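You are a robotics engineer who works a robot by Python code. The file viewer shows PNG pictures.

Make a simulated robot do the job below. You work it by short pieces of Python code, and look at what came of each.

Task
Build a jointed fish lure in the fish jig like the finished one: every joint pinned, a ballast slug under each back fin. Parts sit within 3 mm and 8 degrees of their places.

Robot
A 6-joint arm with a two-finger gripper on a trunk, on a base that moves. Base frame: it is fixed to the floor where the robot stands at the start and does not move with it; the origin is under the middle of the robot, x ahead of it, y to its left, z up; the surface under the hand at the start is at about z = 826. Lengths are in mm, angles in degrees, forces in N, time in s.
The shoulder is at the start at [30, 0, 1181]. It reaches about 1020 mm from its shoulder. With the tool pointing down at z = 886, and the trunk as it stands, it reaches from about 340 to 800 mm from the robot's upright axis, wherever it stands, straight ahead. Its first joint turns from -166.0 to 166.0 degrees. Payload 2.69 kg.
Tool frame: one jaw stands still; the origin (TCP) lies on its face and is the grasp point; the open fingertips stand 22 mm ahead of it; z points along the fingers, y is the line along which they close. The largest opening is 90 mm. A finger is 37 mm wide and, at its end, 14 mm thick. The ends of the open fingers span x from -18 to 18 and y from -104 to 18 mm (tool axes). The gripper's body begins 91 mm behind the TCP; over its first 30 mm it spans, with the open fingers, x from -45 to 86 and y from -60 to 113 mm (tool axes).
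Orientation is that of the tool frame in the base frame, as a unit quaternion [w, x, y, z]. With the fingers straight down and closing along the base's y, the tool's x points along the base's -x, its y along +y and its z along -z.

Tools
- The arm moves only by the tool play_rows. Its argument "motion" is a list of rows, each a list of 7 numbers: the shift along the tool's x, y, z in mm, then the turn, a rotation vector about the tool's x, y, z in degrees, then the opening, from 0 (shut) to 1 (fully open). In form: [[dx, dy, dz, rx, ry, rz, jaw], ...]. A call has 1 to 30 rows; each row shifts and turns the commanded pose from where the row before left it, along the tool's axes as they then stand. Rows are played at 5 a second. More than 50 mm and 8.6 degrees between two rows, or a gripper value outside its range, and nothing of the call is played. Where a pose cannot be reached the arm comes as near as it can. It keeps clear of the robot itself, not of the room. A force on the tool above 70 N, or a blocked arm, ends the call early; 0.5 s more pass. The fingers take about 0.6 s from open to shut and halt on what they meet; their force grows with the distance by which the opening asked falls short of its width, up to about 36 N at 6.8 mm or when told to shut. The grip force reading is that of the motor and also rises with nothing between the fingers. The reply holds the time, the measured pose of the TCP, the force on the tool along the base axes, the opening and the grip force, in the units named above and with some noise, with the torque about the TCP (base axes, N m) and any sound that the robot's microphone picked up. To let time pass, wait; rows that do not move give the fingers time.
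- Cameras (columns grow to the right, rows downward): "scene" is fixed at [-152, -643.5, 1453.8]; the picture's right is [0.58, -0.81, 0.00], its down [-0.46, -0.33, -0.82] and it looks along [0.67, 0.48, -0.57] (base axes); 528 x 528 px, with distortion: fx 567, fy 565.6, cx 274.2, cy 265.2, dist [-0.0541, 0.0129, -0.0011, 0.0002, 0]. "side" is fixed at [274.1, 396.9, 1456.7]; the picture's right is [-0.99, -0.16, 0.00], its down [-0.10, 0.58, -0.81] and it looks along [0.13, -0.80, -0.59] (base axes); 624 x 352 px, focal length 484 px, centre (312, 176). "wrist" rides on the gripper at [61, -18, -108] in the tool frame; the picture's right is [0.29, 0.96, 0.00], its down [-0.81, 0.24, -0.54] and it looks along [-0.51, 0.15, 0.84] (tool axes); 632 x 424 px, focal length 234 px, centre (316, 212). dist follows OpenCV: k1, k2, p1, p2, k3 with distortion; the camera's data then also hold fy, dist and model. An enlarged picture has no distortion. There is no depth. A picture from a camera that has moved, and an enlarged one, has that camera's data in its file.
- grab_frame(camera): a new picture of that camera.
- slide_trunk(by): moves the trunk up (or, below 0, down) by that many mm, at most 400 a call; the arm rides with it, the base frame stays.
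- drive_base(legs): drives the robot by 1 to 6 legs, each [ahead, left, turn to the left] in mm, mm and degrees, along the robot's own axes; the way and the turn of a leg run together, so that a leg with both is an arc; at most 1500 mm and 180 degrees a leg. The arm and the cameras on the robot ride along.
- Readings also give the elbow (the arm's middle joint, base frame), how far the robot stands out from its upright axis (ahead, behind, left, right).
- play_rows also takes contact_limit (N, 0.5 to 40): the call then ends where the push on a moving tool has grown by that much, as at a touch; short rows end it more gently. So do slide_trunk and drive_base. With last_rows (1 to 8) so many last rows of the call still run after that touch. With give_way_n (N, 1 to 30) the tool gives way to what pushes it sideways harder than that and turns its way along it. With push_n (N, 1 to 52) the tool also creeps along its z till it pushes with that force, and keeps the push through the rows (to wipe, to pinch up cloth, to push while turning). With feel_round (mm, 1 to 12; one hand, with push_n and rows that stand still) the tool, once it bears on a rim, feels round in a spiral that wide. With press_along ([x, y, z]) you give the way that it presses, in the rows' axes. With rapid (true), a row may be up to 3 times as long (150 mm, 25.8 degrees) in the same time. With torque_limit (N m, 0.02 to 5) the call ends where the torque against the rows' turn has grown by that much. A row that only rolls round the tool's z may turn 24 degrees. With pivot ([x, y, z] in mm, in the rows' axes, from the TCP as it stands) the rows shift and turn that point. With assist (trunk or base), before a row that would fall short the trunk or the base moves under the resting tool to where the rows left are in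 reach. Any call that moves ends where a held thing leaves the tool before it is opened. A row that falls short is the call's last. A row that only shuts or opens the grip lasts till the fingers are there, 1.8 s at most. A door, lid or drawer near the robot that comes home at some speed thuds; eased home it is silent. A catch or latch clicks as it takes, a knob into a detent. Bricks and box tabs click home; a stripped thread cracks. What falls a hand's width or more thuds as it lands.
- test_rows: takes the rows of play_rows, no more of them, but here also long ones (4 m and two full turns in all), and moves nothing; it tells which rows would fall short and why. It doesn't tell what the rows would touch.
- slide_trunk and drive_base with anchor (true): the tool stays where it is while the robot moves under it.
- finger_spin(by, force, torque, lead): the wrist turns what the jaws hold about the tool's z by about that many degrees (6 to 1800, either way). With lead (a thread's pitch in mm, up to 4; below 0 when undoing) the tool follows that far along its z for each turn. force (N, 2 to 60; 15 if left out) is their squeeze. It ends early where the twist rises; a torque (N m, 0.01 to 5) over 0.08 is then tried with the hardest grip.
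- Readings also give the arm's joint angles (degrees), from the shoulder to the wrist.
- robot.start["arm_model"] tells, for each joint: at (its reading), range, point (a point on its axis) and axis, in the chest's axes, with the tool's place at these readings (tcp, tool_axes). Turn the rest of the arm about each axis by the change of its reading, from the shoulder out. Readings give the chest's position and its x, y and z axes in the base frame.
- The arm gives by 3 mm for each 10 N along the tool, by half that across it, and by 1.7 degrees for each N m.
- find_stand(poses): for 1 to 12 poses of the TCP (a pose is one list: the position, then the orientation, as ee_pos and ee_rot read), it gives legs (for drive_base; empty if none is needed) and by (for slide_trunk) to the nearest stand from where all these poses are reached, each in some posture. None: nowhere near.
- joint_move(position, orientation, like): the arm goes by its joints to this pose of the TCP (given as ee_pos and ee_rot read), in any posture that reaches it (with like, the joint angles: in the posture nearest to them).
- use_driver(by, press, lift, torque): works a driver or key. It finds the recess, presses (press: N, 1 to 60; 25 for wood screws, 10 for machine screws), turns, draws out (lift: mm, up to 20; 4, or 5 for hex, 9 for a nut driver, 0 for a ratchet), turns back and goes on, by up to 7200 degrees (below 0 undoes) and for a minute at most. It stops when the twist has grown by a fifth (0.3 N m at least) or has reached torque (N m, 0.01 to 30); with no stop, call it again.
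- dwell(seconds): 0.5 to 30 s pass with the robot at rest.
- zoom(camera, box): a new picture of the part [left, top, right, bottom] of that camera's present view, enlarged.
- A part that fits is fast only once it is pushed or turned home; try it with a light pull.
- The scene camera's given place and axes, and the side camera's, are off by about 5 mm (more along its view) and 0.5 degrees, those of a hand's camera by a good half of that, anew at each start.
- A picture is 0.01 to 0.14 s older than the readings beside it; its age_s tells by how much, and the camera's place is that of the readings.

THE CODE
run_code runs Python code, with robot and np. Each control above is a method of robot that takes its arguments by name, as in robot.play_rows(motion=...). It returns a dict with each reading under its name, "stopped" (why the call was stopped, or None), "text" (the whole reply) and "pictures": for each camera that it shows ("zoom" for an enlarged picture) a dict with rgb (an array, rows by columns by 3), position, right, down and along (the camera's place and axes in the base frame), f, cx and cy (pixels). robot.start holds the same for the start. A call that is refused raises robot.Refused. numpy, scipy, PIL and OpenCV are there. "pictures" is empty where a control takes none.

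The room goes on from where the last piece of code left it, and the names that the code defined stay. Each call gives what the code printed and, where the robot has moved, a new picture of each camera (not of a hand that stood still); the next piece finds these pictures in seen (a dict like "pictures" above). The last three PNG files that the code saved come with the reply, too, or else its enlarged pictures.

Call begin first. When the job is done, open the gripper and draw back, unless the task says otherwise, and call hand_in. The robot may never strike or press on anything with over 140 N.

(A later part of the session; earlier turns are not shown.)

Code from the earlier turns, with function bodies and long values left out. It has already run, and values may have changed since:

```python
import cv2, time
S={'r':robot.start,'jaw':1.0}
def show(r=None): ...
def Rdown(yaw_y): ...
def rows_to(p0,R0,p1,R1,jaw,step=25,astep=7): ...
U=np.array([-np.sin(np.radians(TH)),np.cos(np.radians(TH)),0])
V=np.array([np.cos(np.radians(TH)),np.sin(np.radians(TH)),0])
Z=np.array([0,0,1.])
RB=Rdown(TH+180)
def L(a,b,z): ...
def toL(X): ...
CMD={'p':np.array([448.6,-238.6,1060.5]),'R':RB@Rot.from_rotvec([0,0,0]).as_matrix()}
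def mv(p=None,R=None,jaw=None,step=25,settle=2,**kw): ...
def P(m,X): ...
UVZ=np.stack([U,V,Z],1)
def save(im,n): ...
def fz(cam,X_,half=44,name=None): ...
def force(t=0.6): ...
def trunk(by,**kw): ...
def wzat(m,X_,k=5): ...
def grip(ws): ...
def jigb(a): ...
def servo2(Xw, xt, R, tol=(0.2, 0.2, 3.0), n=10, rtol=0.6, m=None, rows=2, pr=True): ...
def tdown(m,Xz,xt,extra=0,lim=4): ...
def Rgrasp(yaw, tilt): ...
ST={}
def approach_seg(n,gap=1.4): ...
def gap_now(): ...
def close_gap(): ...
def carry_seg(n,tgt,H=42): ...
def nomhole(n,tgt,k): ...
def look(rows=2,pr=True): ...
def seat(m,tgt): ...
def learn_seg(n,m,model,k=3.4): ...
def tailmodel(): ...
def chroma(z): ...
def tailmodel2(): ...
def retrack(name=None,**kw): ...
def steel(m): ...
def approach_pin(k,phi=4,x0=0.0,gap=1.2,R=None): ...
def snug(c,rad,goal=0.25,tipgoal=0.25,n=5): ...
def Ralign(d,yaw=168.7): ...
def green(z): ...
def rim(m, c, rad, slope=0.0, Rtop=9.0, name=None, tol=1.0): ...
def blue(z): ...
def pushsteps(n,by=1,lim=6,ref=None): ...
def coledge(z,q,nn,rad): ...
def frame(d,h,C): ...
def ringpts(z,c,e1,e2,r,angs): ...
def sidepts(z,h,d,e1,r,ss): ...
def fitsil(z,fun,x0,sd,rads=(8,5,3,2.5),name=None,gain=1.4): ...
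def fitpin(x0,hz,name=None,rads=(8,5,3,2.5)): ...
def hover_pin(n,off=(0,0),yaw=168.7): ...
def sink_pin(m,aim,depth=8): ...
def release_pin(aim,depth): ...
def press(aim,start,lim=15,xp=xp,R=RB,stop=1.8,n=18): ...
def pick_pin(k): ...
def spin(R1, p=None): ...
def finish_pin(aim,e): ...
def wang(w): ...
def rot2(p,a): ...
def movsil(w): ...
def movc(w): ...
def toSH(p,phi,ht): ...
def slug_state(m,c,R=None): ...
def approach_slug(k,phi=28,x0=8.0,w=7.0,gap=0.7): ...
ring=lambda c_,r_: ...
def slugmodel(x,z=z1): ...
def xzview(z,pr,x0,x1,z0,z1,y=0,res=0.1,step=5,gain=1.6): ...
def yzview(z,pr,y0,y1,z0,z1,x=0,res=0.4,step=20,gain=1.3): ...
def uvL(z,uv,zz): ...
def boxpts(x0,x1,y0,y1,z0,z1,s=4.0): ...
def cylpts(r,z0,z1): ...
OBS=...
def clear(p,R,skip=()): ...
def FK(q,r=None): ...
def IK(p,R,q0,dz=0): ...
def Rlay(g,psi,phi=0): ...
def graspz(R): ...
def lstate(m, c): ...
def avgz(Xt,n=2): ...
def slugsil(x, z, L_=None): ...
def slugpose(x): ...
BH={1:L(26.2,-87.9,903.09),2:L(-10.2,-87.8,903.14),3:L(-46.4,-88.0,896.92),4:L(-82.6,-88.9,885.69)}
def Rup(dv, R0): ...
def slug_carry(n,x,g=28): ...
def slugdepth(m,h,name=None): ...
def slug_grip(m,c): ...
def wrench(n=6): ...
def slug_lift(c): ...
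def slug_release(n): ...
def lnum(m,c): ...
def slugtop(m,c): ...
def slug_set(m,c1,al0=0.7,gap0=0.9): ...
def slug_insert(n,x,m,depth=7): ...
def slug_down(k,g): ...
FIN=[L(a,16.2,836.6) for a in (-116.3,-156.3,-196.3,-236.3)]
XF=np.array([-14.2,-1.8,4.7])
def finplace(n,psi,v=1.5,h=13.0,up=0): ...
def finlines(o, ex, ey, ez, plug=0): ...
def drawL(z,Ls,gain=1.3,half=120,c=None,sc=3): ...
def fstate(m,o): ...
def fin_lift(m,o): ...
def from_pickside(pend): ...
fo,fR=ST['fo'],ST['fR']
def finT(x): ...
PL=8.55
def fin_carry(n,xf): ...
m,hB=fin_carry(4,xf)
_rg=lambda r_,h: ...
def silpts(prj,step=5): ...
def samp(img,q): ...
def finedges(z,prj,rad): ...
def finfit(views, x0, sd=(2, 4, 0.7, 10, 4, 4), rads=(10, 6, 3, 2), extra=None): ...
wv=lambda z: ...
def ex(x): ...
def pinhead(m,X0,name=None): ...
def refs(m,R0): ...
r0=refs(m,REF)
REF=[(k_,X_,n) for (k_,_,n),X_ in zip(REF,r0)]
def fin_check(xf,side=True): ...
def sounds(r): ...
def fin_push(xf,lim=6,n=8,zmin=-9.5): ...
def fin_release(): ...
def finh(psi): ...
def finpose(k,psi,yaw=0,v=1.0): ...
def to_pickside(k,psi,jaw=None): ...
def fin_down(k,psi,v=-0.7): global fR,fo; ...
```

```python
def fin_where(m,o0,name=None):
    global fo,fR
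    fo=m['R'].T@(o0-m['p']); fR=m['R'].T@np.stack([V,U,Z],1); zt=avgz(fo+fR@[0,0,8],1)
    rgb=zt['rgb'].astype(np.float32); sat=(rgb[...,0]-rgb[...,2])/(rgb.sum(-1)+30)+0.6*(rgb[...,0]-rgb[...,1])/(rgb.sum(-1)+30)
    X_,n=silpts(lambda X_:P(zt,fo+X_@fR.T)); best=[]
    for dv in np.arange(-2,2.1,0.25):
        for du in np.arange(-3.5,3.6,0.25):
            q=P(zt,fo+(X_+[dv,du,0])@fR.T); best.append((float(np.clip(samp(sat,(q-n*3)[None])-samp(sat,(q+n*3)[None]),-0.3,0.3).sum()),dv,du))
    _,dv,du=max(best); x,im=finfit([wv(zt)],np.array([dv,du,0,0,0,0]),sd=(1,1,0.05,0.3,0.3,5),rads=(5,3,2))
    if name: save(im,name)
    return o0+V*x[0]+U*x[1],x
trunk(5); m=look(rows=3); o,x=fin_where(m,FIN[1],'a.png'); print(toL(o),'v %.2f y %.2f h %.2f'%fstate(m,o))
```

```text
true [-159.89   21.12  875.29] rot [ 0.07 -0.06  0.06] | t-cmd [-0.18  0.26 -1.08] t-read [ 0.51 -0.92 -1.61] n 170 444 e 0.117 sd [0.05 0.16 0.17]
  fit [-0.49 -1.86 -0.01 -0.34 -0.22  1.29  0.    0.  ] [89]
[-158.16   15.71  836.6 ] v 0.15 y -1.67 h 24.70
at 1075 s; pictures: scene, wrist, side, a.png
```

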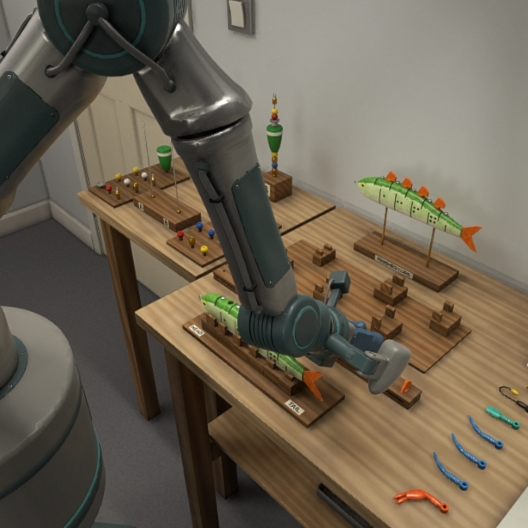

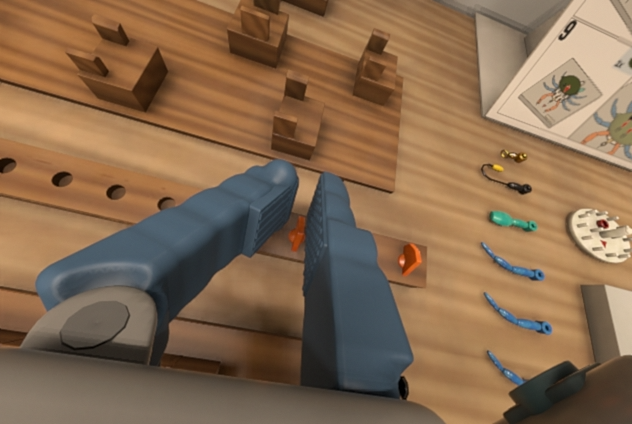

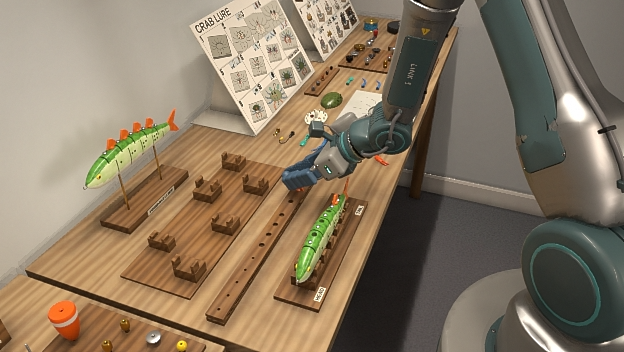

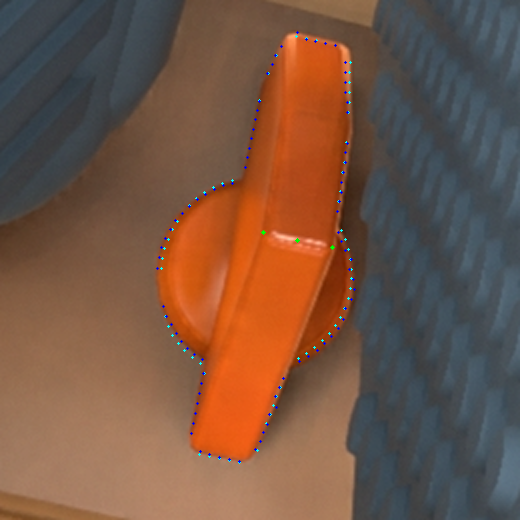

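```python
def fin_set(k,psi,v=-0.6):
    h=finh(psi)
    for i in range(14):
        F=force(0.5); m=look(rows=3,pr=False); o,x=fin_where(m,FIN[k],'a.png'); s=fstate(m,o); print(F,'v %.2f y %.2f h %.2f'%s)
        if s[2]<h+1.2 and (F[2]>1.8 or s[2]<h-0.6): break
        if np.abs(F).max()>2.5: break
        y0=-3.5 if s[2]>h+3 else -2.8; ey=s[1]-y0; ev=s[0]-v
        if s[2]>h+0.3 and (abs(ey)>0.5 or abs(ev)>0.7):
            mv(CMD['p']+CMD['R'][:,1]*ey*0.75-V*ev*0.7,settle=1)
            if s[2]>h+3 and ey>0.5: continue
        trunk(-int(np.clip(round(s[2]-h-1.5),1,5)),contact_limit=3 if s[2]>h+3 else 6)
    return m,o
m,o=fin_set(1,51); fz('scene',L(-150,-80,890),half=35,name='c.png');
```

```text
fit [-0.51 -1.77 -0.   -0.43 -0.2   1.12  0.    0.  ] [88]
[-0.12 -0.08  0.1 ] v 0.12 y -1.64 h 25.44
  fit [-0.56 -1.76 -0.   -0.29 -0.13  1.27  0.    0.  ] [89]
[-0.18  0.65  1.  ] v -0.74 y -3.44 h 26.40
  fit [-0.5  -1.78 -0.01 -0.2  -0.23  1.19  0.    0.  ] [90]
[0.33 0.14 0.2 ] v -0.99 y -2.88 h 21.84
  fit [-0.55 -1.8  -0.   -0.17 -0.1   1.18  0.    0.  ] [91]
[ 0.53 -0.92  1.2 ] v -0.89 y -3.66 h 21.70
  fit [-0.52 -1.84 -0.01 -0.11 -0.14  1.29 -0.    0.  ] [94]
[-0.53 -0.61 -1.  ] v -0.78 y -3.28 h 16.96
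  fit [-0.64 -1.8   0.    0.06  0.18  1.13 -0.    0.  ] [91]
[-0.94  0.39 -0.1 ] v -0.76 y -4.10 h 13.65
  fit [-0.39 -1.88 -0.01 -0.26 -0.24  1.2   0.    0.  ] [87]
[-0.88  0.18  0.6 ] v -0.70 y -2.74 h 13.09
  fit [-0.56 -1.89 -0.01 -0.18  0.01  1.22 -0.    0.  ] [88]
[ 0.22 -0.45  1.7 ] v -0.47 y -2.86 h 12.23
  fit [-0.61 -1.71 -0.01 -0.24 -0.1   1.12  0.    0.  ] [89]
[-1.76  0.87  4.6 ] v -0.54 y -2.81 h 12.25
at 1086 s; pictures: scene, wrist, side, a.png, c.png
```

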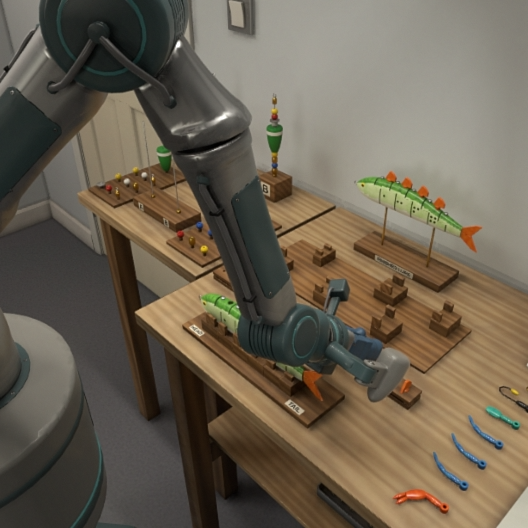

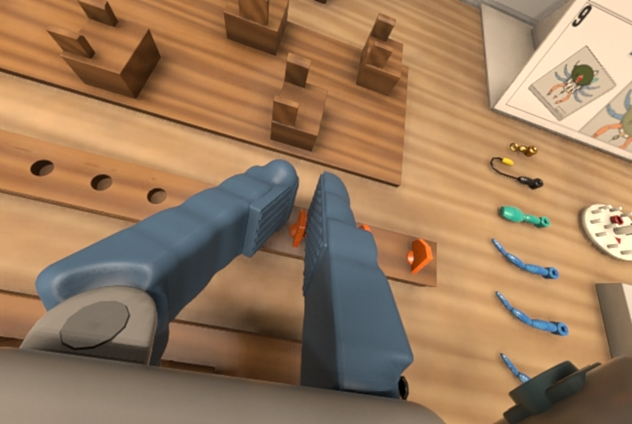

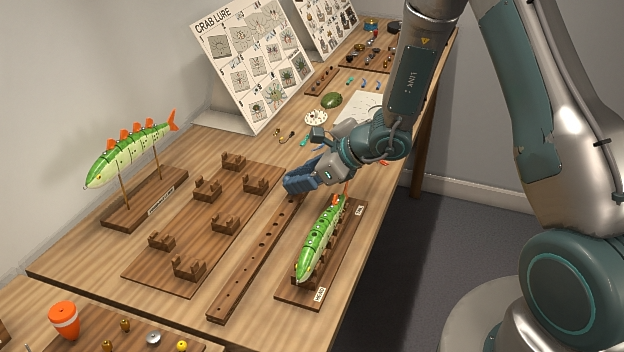

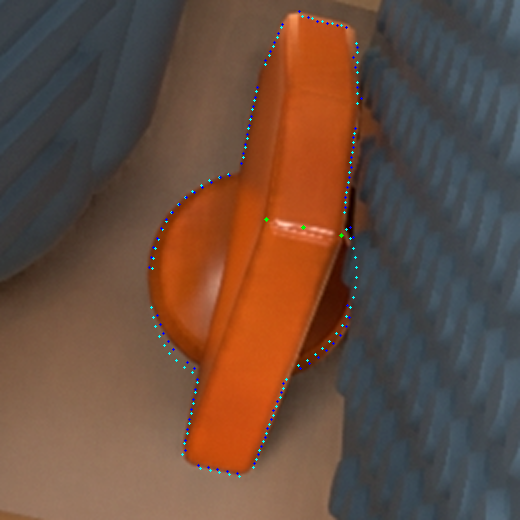

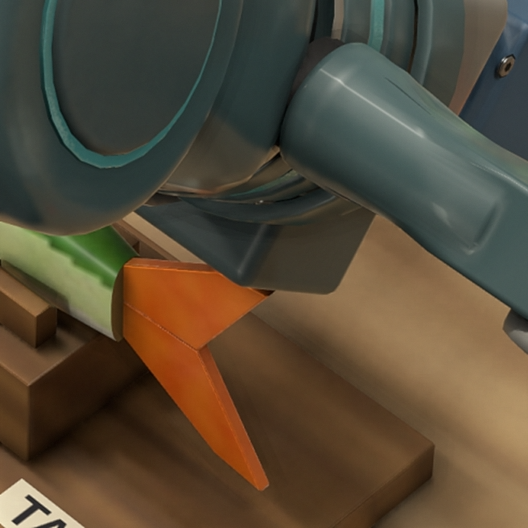

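```python
F,T=wrench(2); print(F@UVZ,T@UVZ); assert np.abs(T).max()<0.15
r=grip([6.5,2.0]); m=look(rows=3,pr=False); print(force(),'v %.2f y %.2f h %.2f'%fstate(m,o))
def fin_lift(m,o):
    global fo,fR
    fo=m['R'].T@(o-m['p']); fR=m['R'].T@np.stack([V,U,Z],1)
    r=trunk(5,contact_limit=8); za=avgz(XF); F=force(2); zb=avgz(XF); print(F,S['r']['gripper_width'],S['r']['grip_force']); assert S['r']['grip_force']>10 and S['r']['gripper_width']>2.2
    q=P(za,XF).astype(int); save(np.hstack([cv2.resize(np.clip(z_['rgb'][q[1]-110:q[1]+160,q[0]-100:q[0]+70]*1.3,0,255).astype(np.uint8),None,fx=2,fy=2,interpolation=cv2.INTER_CUBIC) for z_ in (za,zb)]),'a.png')
    x,im=finfit([wv(zb)],np.array([0,-0.3,0,2,0,0.5]),sd=(0.7,1.5,0.1,5,0.7,2),rads=(8,5,3,2)); save(im,'b.png'); return x[:6],zb
xf,zt=fin_lift(m,o)
```

```text
[-1.39  0.94  4.05] [-0.07 -0.05 -0.01]
  grip w 3.9 g 33.3 F [-1.39  0.69  5.6 ]
[-1.74  1.47  4.5 ] v -0.55 y -3.00 h 12.18
[ 0.12  1.1  -0.1 ] 3.9 33.1
  fit [-0.02 -0.95  0.02  1.04 -0.63 -1.53  0.   -0.  ] [42]
at 1093 s; pictures: scene, wrist, side, a.png, b.png
```

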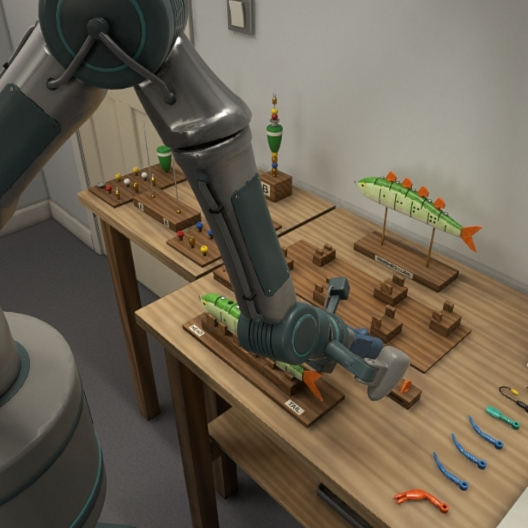

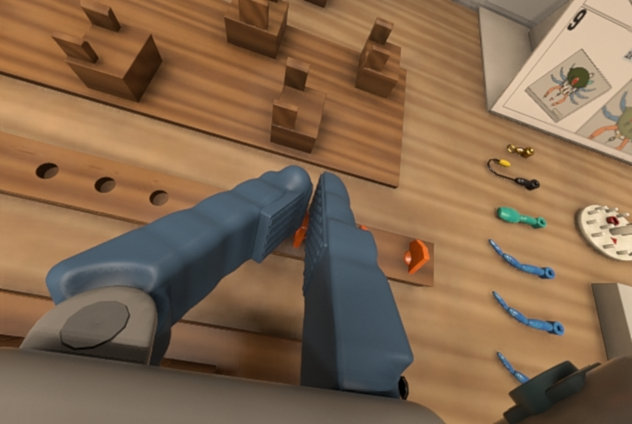

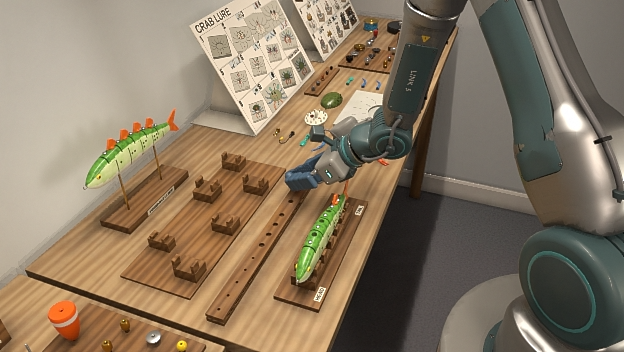

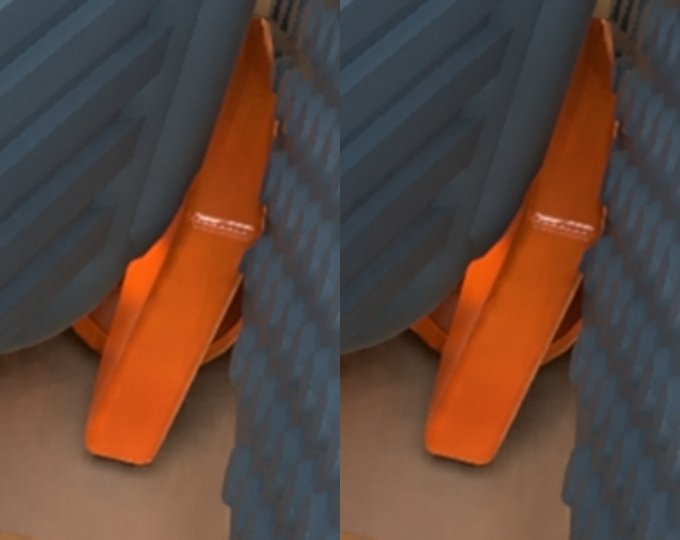

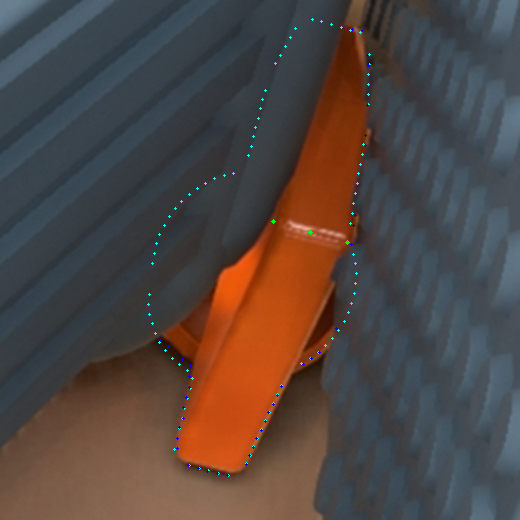

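```python
PINS={1:L(44.4,-88.2,903.0),2:L(8,-88.2,906.6),3:L(-28.2,-88.5,903.6),4:L(-64.2,-89,895),5:L(-100.8,-89,882.5)}
def fin_over(n,xf):
    global REF,r0,hB
    trunk(25,contact_limit=8); from_pickside(np.array([400.,-250,1030])); m,hB=fin_carry(n,xf)
    REF=[('pin',PINS[n],0)]+([('hole',BH[n-1],n-1),('pin',PINS[n-1],0)] if n>1 else [])
    r0=refs(m,REF); print(toL(r0)); REF=[(k_,X_,n_) for (k_,_,n_),X_ in zip(REF,r0)]
    return fin_check(xf)
xf[3]=1.6
m,x3,e=fin_over(3,xf); show()
```

```text
[16.8, 18.0, 0.0, 134.8, -74.0, 53.5, -36.6]
true [ -66.34  -88.65 1009.85] rot [-0.23 -0.23 -0.26] | t-cmd [1.44 1.42 0.1 ] t-read [ 1.16 -0.76  0.35] n 127 724 e 0.064 sd [0.1  0.25 0.17]
true [-68.16 -89.6  964.42] rot [-0.08 -0.06 -0.04] | t-cmd [-0.37  0.47  0.75] t-read [1.17 0.78 0.22] n 110 639 e 0.077 sd [0.12 0.19 0.16]
[(54.5, 'fingers', 'fish1'), (61.1, 'fingers', 'fin4')]
hole [-46.01 -89.09 896.92] 4.8 0.023 was [-45.82 -88.88 896.92]
[[-28.25 -88.92 903.6 ]
 [-10.09 -88.72 903.14]
 [  7.63 -88.33 906.6 ]]
refs [[-0.03, -0.01], [-0.02, -0.02], [-0.01, -0.03]] 110
  fit [ 0.32 -0.45 -0.06  3.48  1.58  1.44 -0.    0.   -4.98 -6.17] [38, 50]
plug [-17.05   1.32  32.69] axis [-0.04 -0.03  1.  ] along [-1.    0.05 -0.04]
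t 1112.0 p [ 347.7 -290.1  964.2] z [-0.1502, -0.761, -0.6312] yaw_y 170.27 F [-0.1, -0.2, -1.2] T [-0.01, 0.01, 0.0] w 3.9 g 33.0 stop None
at 1112 s; pictures: scene, wrist, side, b.png, a.png
```

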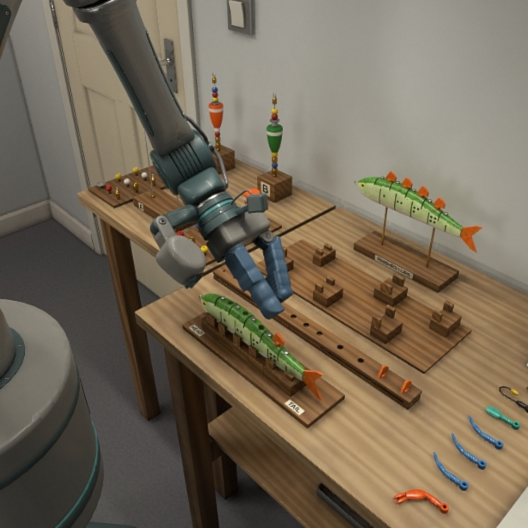

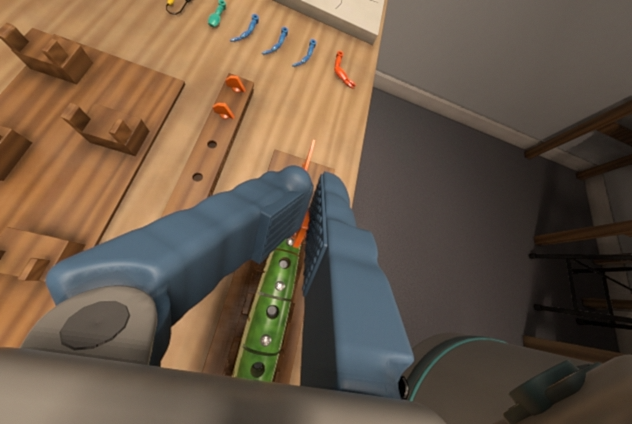

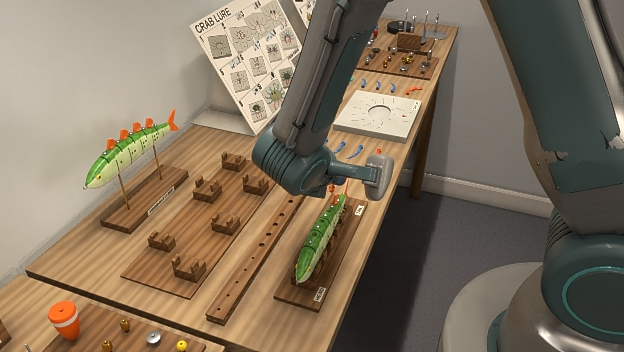

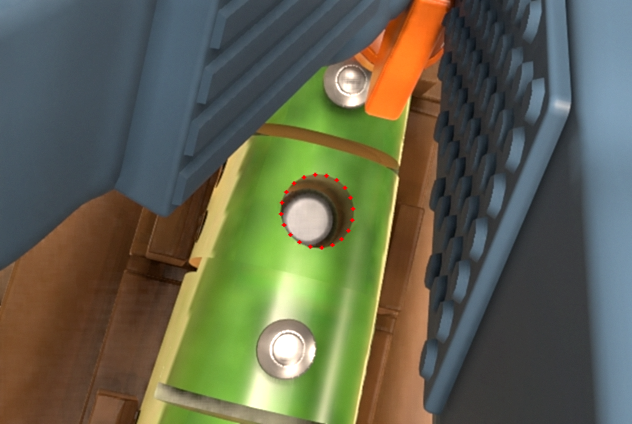

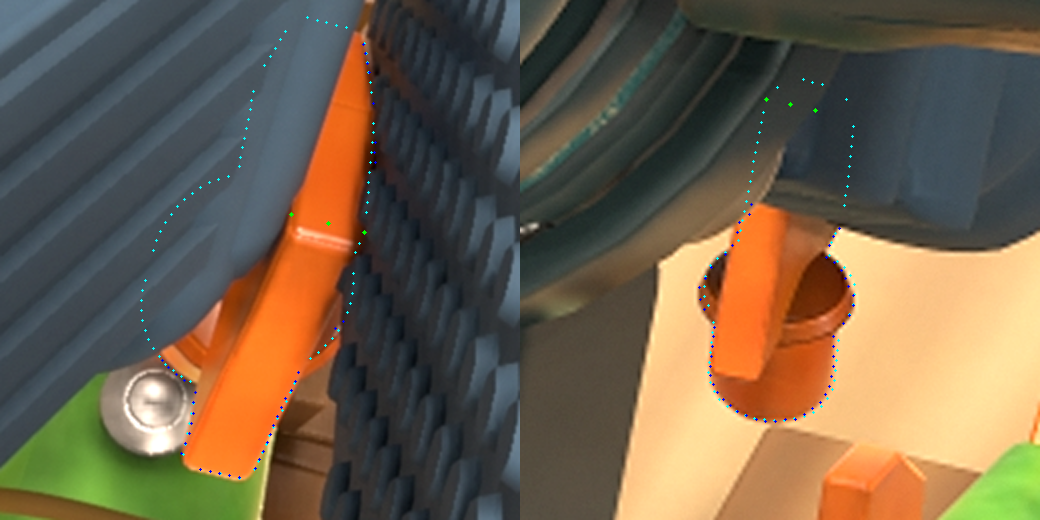

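```python
def fin_err(xb):
    m=look(rows=3,pr=False); dr=(refs(m,REF)-r0)@UVZ; return m,(m['p']+m['R']@xb-hB)@UVZ-np.r_[np.median(dr[:,:2],0),0]
def fin_align(xf,h=4.0,n=8):
    o_,R_=finT(xf); R=np.stack([-U,V,Z],1)@R_.T; xb=o_-R_[:,2]*PL; ST.update(xb=xb,xf=xf)
    mv(hB+Z*20-R@xb,R,settle=0); mv(hB+Z*(h+3)-R@xb,R,step=6,settle=1)
    for i in range(n):
        m,e=fin_err(xb); print('  e',e,m['nin'])
        if np.abs(e[:2]).max()<0.45:
            if e[2]<h+0.8: break
            trunk(-int(round(e[2]-h)))
        else: mv(CMD['p']-(U*e[0]+V*e[1])*0.65,settle=1)
    zsd=fz('side',hB+Z*8,half=22); save(drawL(zsd,[],c=hB+Z*8,half=150,sc=2),'b.png'); zt2=avgz(XF,1); save(drawL(zt2,finlines(o_,*R_.T),c=XF,half=150,sc=2),'a.png'); fz('scene',hB+Z*5,half=25,name='c.png'); return m,e
xf=(xf+x3)/2; m,e=fin_align(xf)
```

```text
e [-0.69  0.89  6.04] 138
  e [ 0.44 -0.42  5.7 ] 134
  e [ 0.38 -0.45  3.82] 132
at 1116 s; pictures: scene, wrist, side, b.png, a.png, c.png
```

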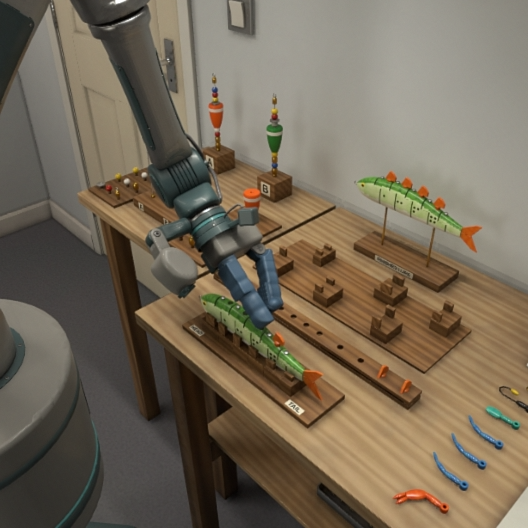

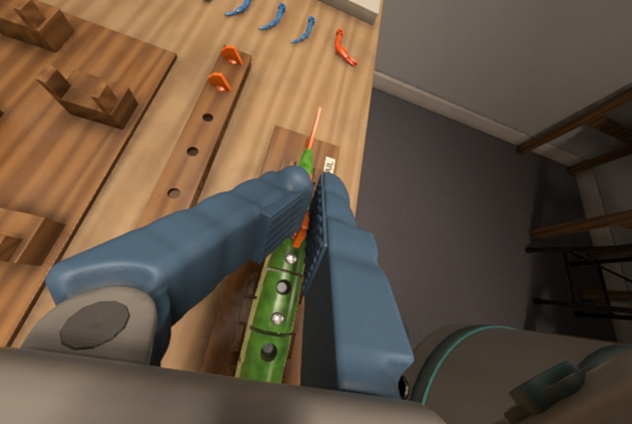

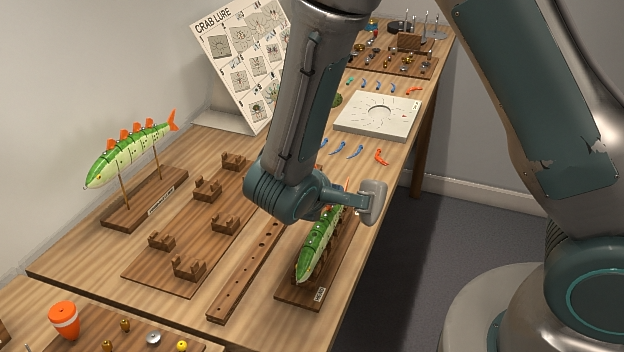

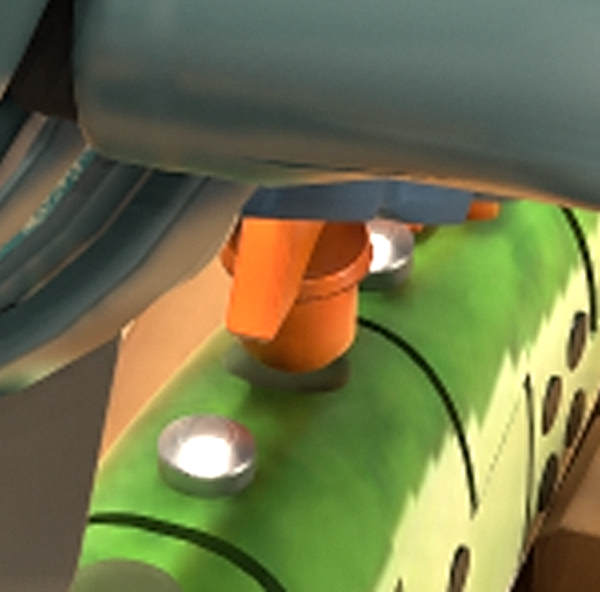

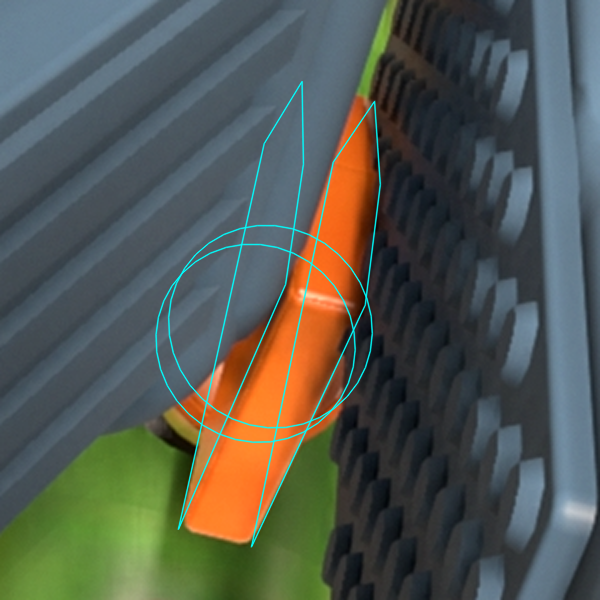

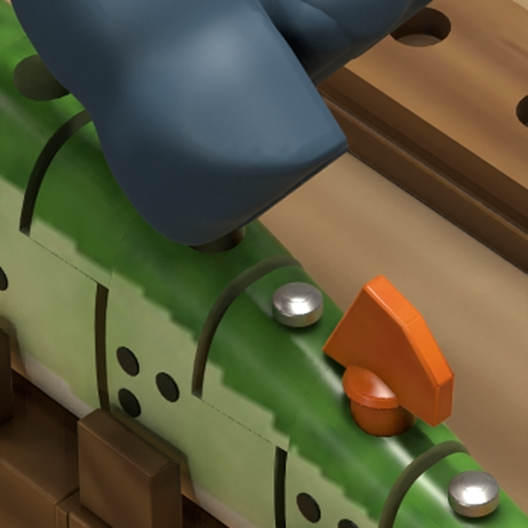

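```python
mv(CMD['p']+V*0.45-U*0.2,settle=1); m,e=fin_err(ST['xb']); print(e)
def fin_seat(e,zmin):
    assert np.abs(e[:2]).max()<0.75
    r=trunk(-int(round(e[2]+2)),contact_limit=3); F=force(0.5); m,e=fin_err(ST['xb']); print(F,e,sounds(r))
    if np.abs(F).max()<2.5: m=fin_push(ST['xf'],lim=5,n=12,zmin=zmin)
    zsd=fz('side',hB+Z*8,half=22); save(drawL(zsd,[],c=hB+Z*8,half=150,sc=2),'b.png'); o_,R_=finT(ST['xf']); zt2=avgz(XF,1); save(drawL(zt2,finlines(o_,*R_.T),c=XF,half=150,sc=2),'a.png'); fz('scene',hB+Z*5,half=25,name='c.png'); return m
if np.abs(e[:2]).max()<0.6: m=fin_seat(e,-9.5)
```

```text
[0.   0.52 3.55]
[-0.53  0.41 -0.1 ] [ 0.27 -0.11 -3.01] []
[-1.   -0.41  0.  ] [ 0.46  0.24 -2.96] 3.9 33.3 []
[-0.88  0.18  1.1 ] [ 0.1   0.39 -4.12] 3.9 33.3 ['heard: snap']
[-2.28 -0.66  5.1 ] [ 0.08  0.41 -4.42] 3.9 33.6 []
at 1121 s; pictures: scene, wrist, side, b.png, a.png, c.png
```

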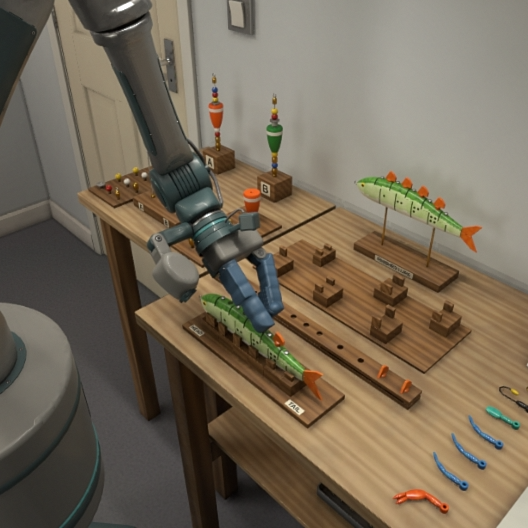

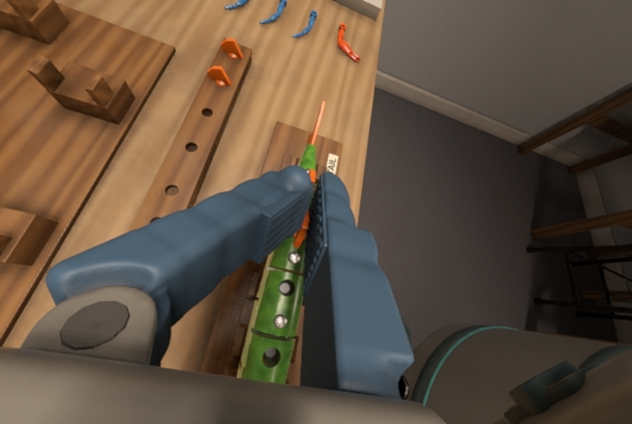

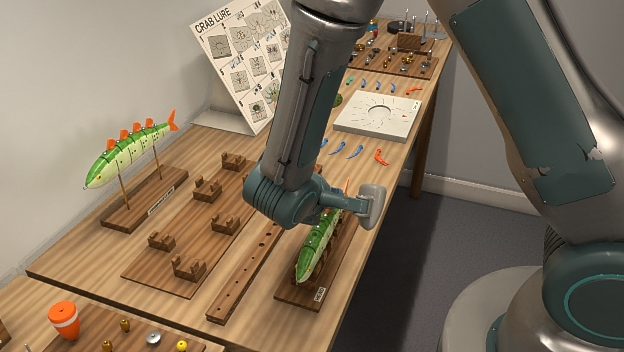

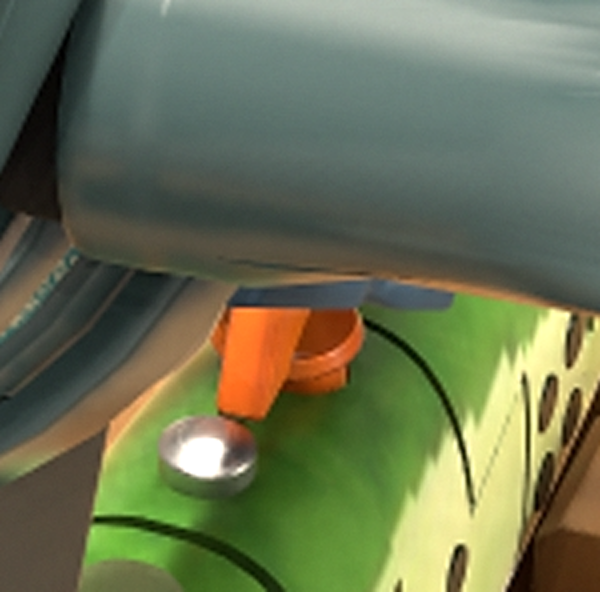

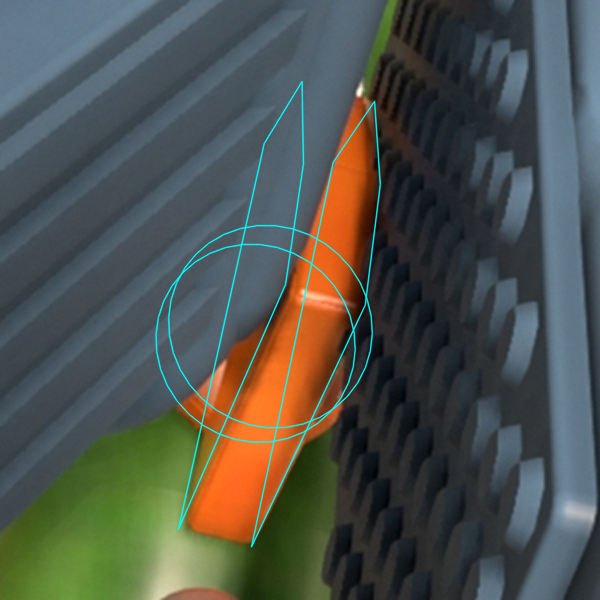

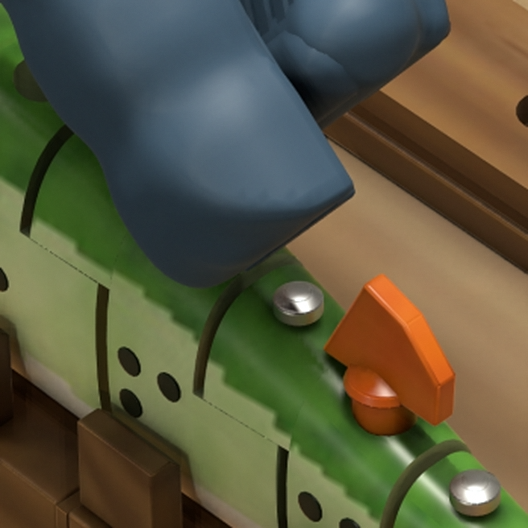

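```python
def fin_find(k,psi):
    R=Rlay(-90,psi); xt=np.array([XF[0],-5,XF[2]]); Xw=FIN[k]+Z*(finh(psi)+22)
    mv(Xw-R@xt,R,contact_limit=4); m=look(rows=3); o,x=fin_where(m,FIN[k],'a.png'); print('fin at',toL(o)); FIN[k]=o.copy()
    p,R=finpose(k,psi,0,-0.6); print(clear(p,R,skip=[('fingers','strip')])[:3]); return m
fin_release(); OBS['fin3']=(-58,-34,-92,-86,895,921)
FIN[2]=L(-199,16,836.6); FIN[3]=L(-241,16,836.6)
m=to_pickside(2,54,jaw=11/90); m=fin_find(2,54); fz('scene',L(-60,-88,900),half=35,name='c.png');
```

```text
grip w 9.8 g 0.0 F [0.45 0.22 0.3 ]
[]
[]
[62.7, 30.2, 0.0, 120.9, 104.2, 40.5, 35.1]
true [-203.72   18.43  963.49] rot [ 0.   -0.35 -0.11] | t-cmd [-2.07 -3.12  0.69] t-read [-0.56 -1.52 -1.11] n 263 662 e 0.118 sd [0.06 0.13 0.15]
true [-204.68   21.    883.51] rot [ 0.23  0.46 -0.02] | t-cmd [-0.68  0.46 -1.3 ] t-read [-0.05 -1.29 -0.39] n 121 333 e 0.119 sd [0.11 0.15 0.27]
  fit [ 0.27 -1.18  0.   -0.07 -0.02  0.5   0.    0.  ] [83]
fin at [-200.18   16.27  836.6 ]
[(10.8, 'box', 'fish7'), (12.1, 'housing', 'fish7'), (15.2, 'housing', 'fish6')]
at 1151 s; pictures: scene, wrist, side, a.png, c.png
```

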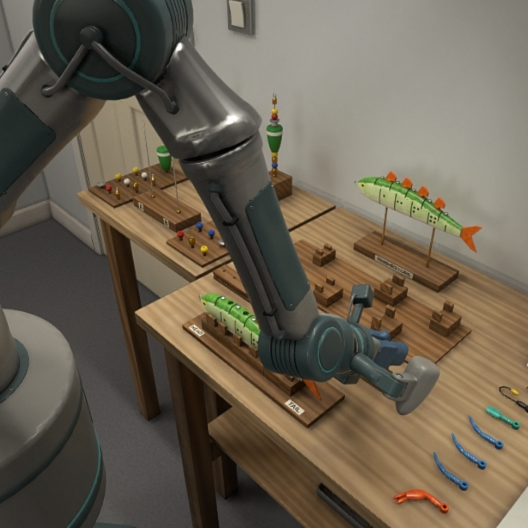

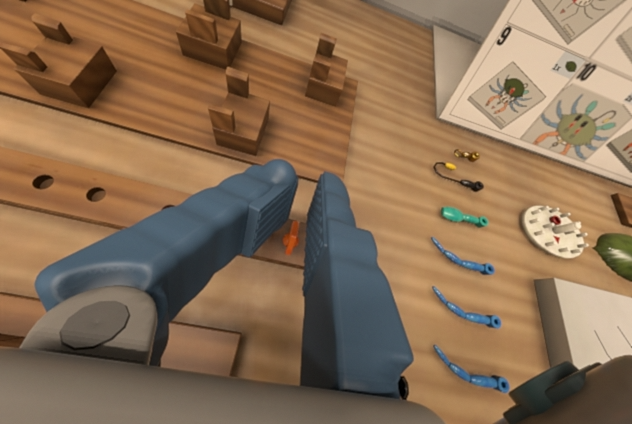

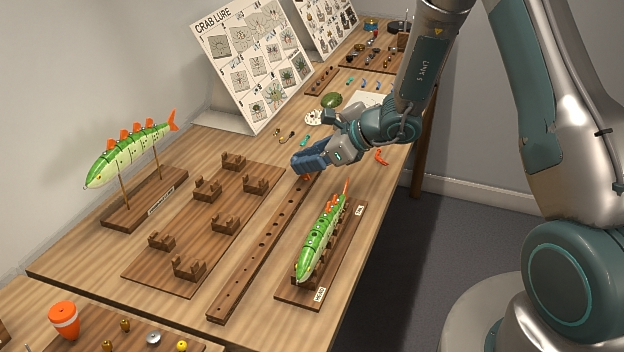

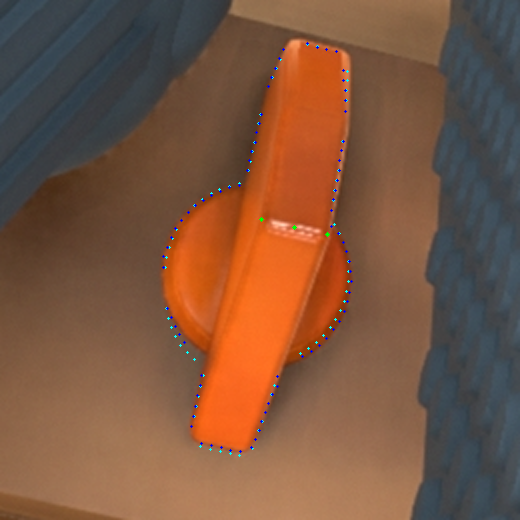

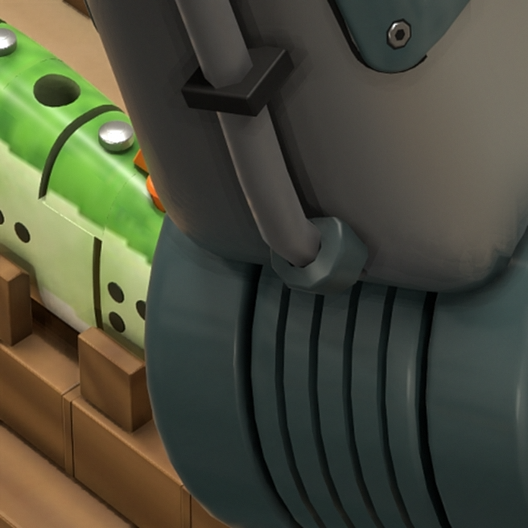

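```python
def fin_set(k,psi,v=-0.6):
    h=finh(psi)
    for i in range(16):
        F=force(0.5); m=look(rows=3,pr=False); o,x=fin_where(m,FIN[k],'a.png'); s=fstate(m,o); print(F,'v %.2f y %.2f h %.2f'%s,m['nin'])
        if s[2]<h+1.5 and (F[2]>1.8 or s[2]<h-1.8): break
        if np.abs(F).max()>2.5: break
        y0=-3.5 if s[2]>h+3 else -2.8; ey=s[1]-y0; ev=s[0]-v
        if s[2]>h+0.3 and (abs(ey)>0.5 or abs(ev)>0.7):
            mv(CMD['p']+CMD['R'][:,1]*ey*0.75-V*ev*0.7,settle=1)
            if s[2]>h+3 and s[2]<h+14 and ey>0.5: continue
        trunk(-int(np.clip(round(s[2]-h-1.5),1,5)),contact_limit=3 if s[2]>h+3 else 6)
    return m,o
mv(CMD['p']-Z*6,contact_limit=4); m,o=fin_set(2,54); F,T=wrench(2); print(F@UVZ,T@UVZ)
```

```text
fit [-0.08 -0.02  0.   -0.1   0.04  0.45  0.    0.  ] [86]
[0.18 0.37 1.  ] v 0.54 y -4.46 h 26.83 122
  fit [-0.1  -0.08  0.   -0.16  0.04  0.28  0.    0.  ] [85]
[-0.24 -0.67  0.3 ] v -0.72 y -3.24 h 21.47 118
  fit [-0.01 -0.06  0.   -0.04  0.09  0.31  0.    0.  ] [87]
[ 0.41  0.02 -0.3 ] v -0.06 y -3.37 h 16.78 97
  fit [-0.34 -0.28 -0.   -0.17  0.12  0.34 -0.    0.  ] [81]
[ 0.33  0.14 -0.4 ] v -0.55 y -2.67 h 14.17 91
  fit [-0.27 -0.31 -0.    0.05  0.11  0.27 -0.    0.  ] [85]
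[-0.45 -0.22 -0.9 ] v -0.86 y -3.48 h 13.37 94
  fit [-0.08 -0.04 -0.   -0.07  0.15  0.45 -0.    0.  ] [82]
[ 0.14 -0.33 -0.3 ] v 0.04 y -3.04 h 11.37 94
  fit [-0.25 -0.12 -0.01 -0.1   0.05  0.32 -0.    0.  ] [71]
[ 0.88 -1.2   2.5 ] v -0.83 y -2.39 h 12.03 90
[ 1.06 -1.08  1.15] [-0.02  0.02  0.02]
at 1163 s; pictures: scene, wrist, side, a.png
```

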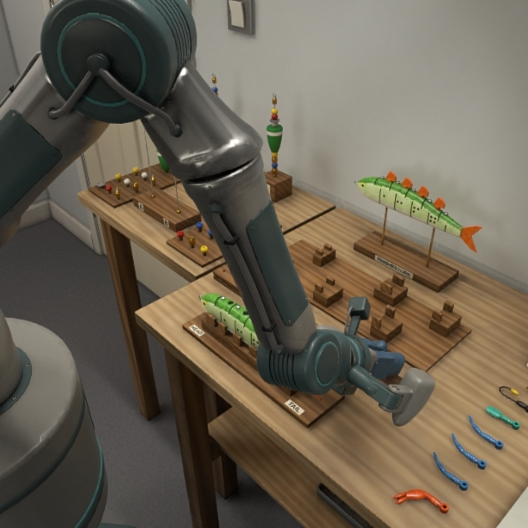

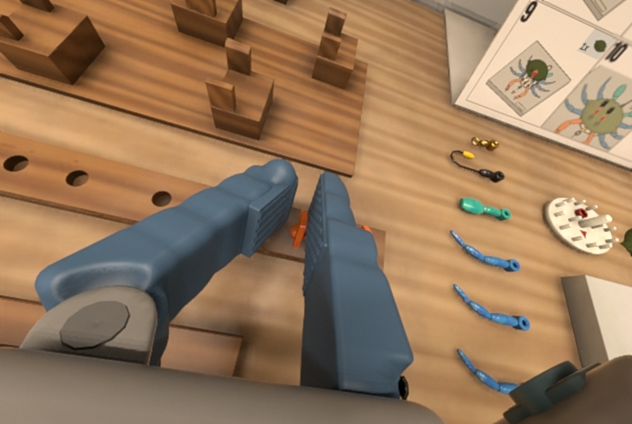

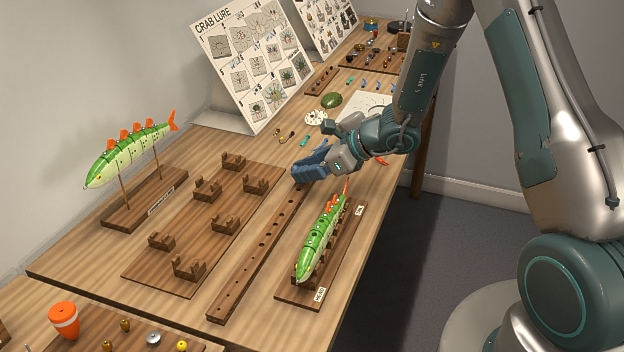

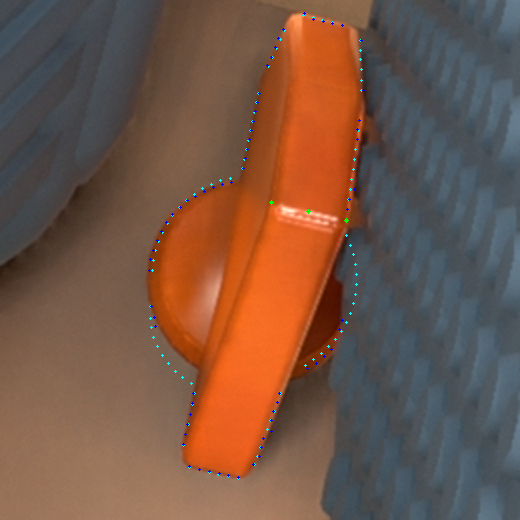

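```python
r=grip([6.5,2.0]); m=look(rows=3,pr=False); print(force(),'v %.2f y %.2f h %.2f'%fstate(m,o))
xf,zt=fin_lift(m,o)
```

```text
grip w 3.9 g 33.4 F [ 0.02 -0.92  1.7 ]
[ 0.9  -0.08  2.2 ] v -0.92 y -2.48 h 12.39
[-0.84 -0.14  0.1 ] 3.9 33.7
  fit [-0.43 -0.09 -0.02  3.28 -0.05  0.07 -0.    0.  ] [44]
at 1168 s; pictures: scene, wrist, side, a.png, b.png
```

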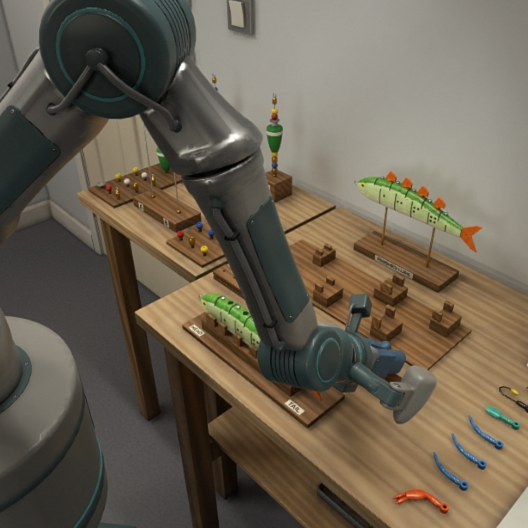

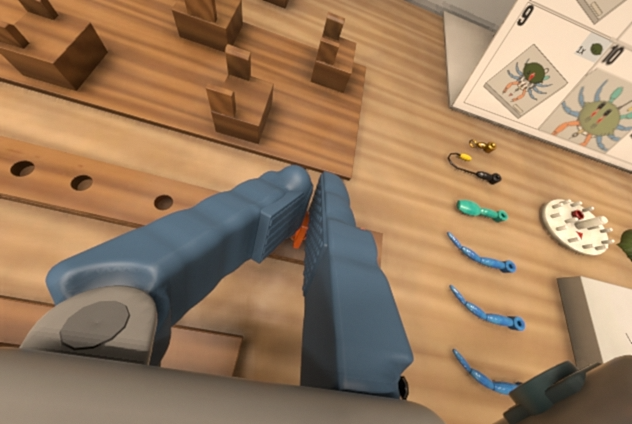

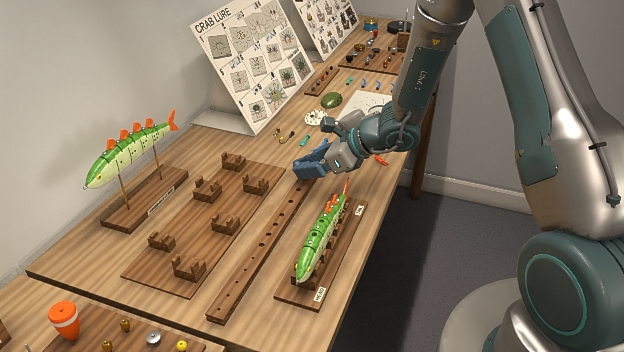

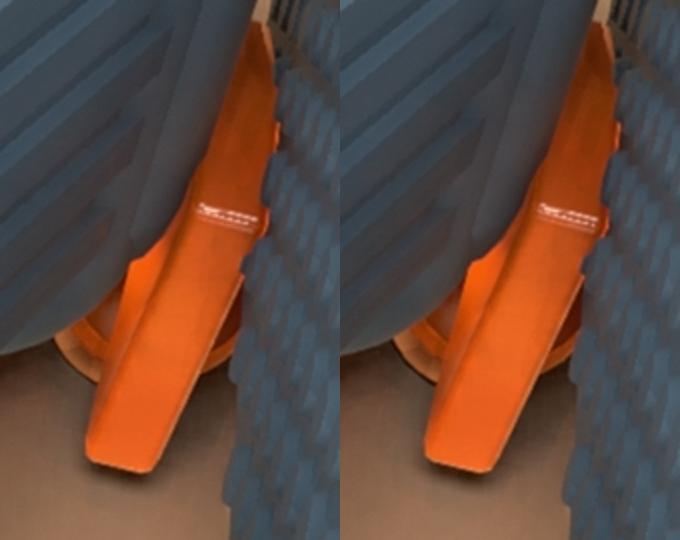

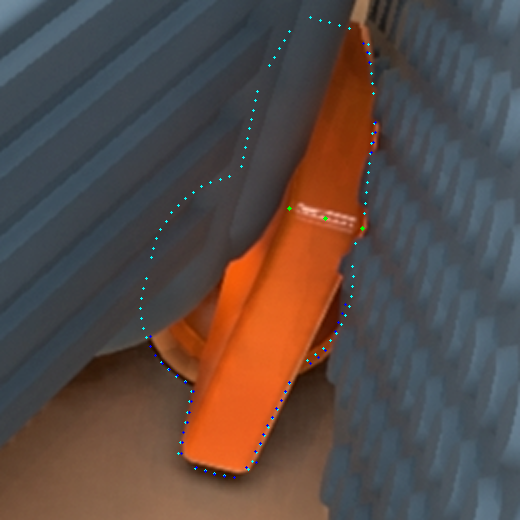

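```python
xf[1]=-0.25; xf[3]=2.7
m,x3,e=fin_over(2,xf); show()
if np.abs(x3-xf)[1]<1 and np.abs(x3-xf)[3]<3.5:
    xf=0.6*xf+0.4*x3; m,e=fin_align(xf)
```

```text
[9.6, 19.1, 0.0, 133.6, -68.7, 60.7, -34.9]
true [ -28.12  -87.11 1011.04] rot [-0.38  0.1   0.03] | t-cmd [2.78 2.09 0.75] t-read [ 1.1  -0.37  0.04] n 153 817 e 0.059 sd [0.1  0.23 0.18]
true [-32.04 -89.38 969.4 ] rot [-0.3   0.09 -0.12] | t-cmd [-1.14 -0.18 -1.04] t-read [ 0.95 -0.14 -0.  ] n 154 734 e 0.065 sd [0.08 0.21 0.16]
[(53.5, 'fingers', 'fin3'), (57.1, 'fingers', 'fish1')]
hole [-10.62 -88.2  903.14] 4.76 0.041 was [ -9.89 -88.19 903.14]
[[  7.41 -88.1  906.6 ]
 [ 25.44 -88.27 903.09]
 [ 44.03 -88.22 903.  ]]
refs [[-0.02, 0.0], [-0.02, 0.01], [-0.02, 0.02]] 153
  fit [-0.04  0.07  0.03  4.46  0.66  2.11 -0.   -0.   -6.96 -8.26] [44, 29]
plug [-17.79   0.2   31.  ] axis [-0.01 -0.02  1.  ] along [-1.    0.03 -0.01]
t 1187.2 p [ 356.  -254.7  969.4] z [-0.192, -0.791, -0.5809] yaw_y 168.35 F [-0.2, 0.1, 0.1] T [0.0, -0.05, 0.01] w 3.9 g 33.0 stop None
  e [-0.33  0.36  7.24] 163
  e [0.3  0.77 3.76] 167
  e [0.06 0.3  3.65] 165
at 1190 s; pictures: scene, wrist, side, b.png, a.png, c.png
```

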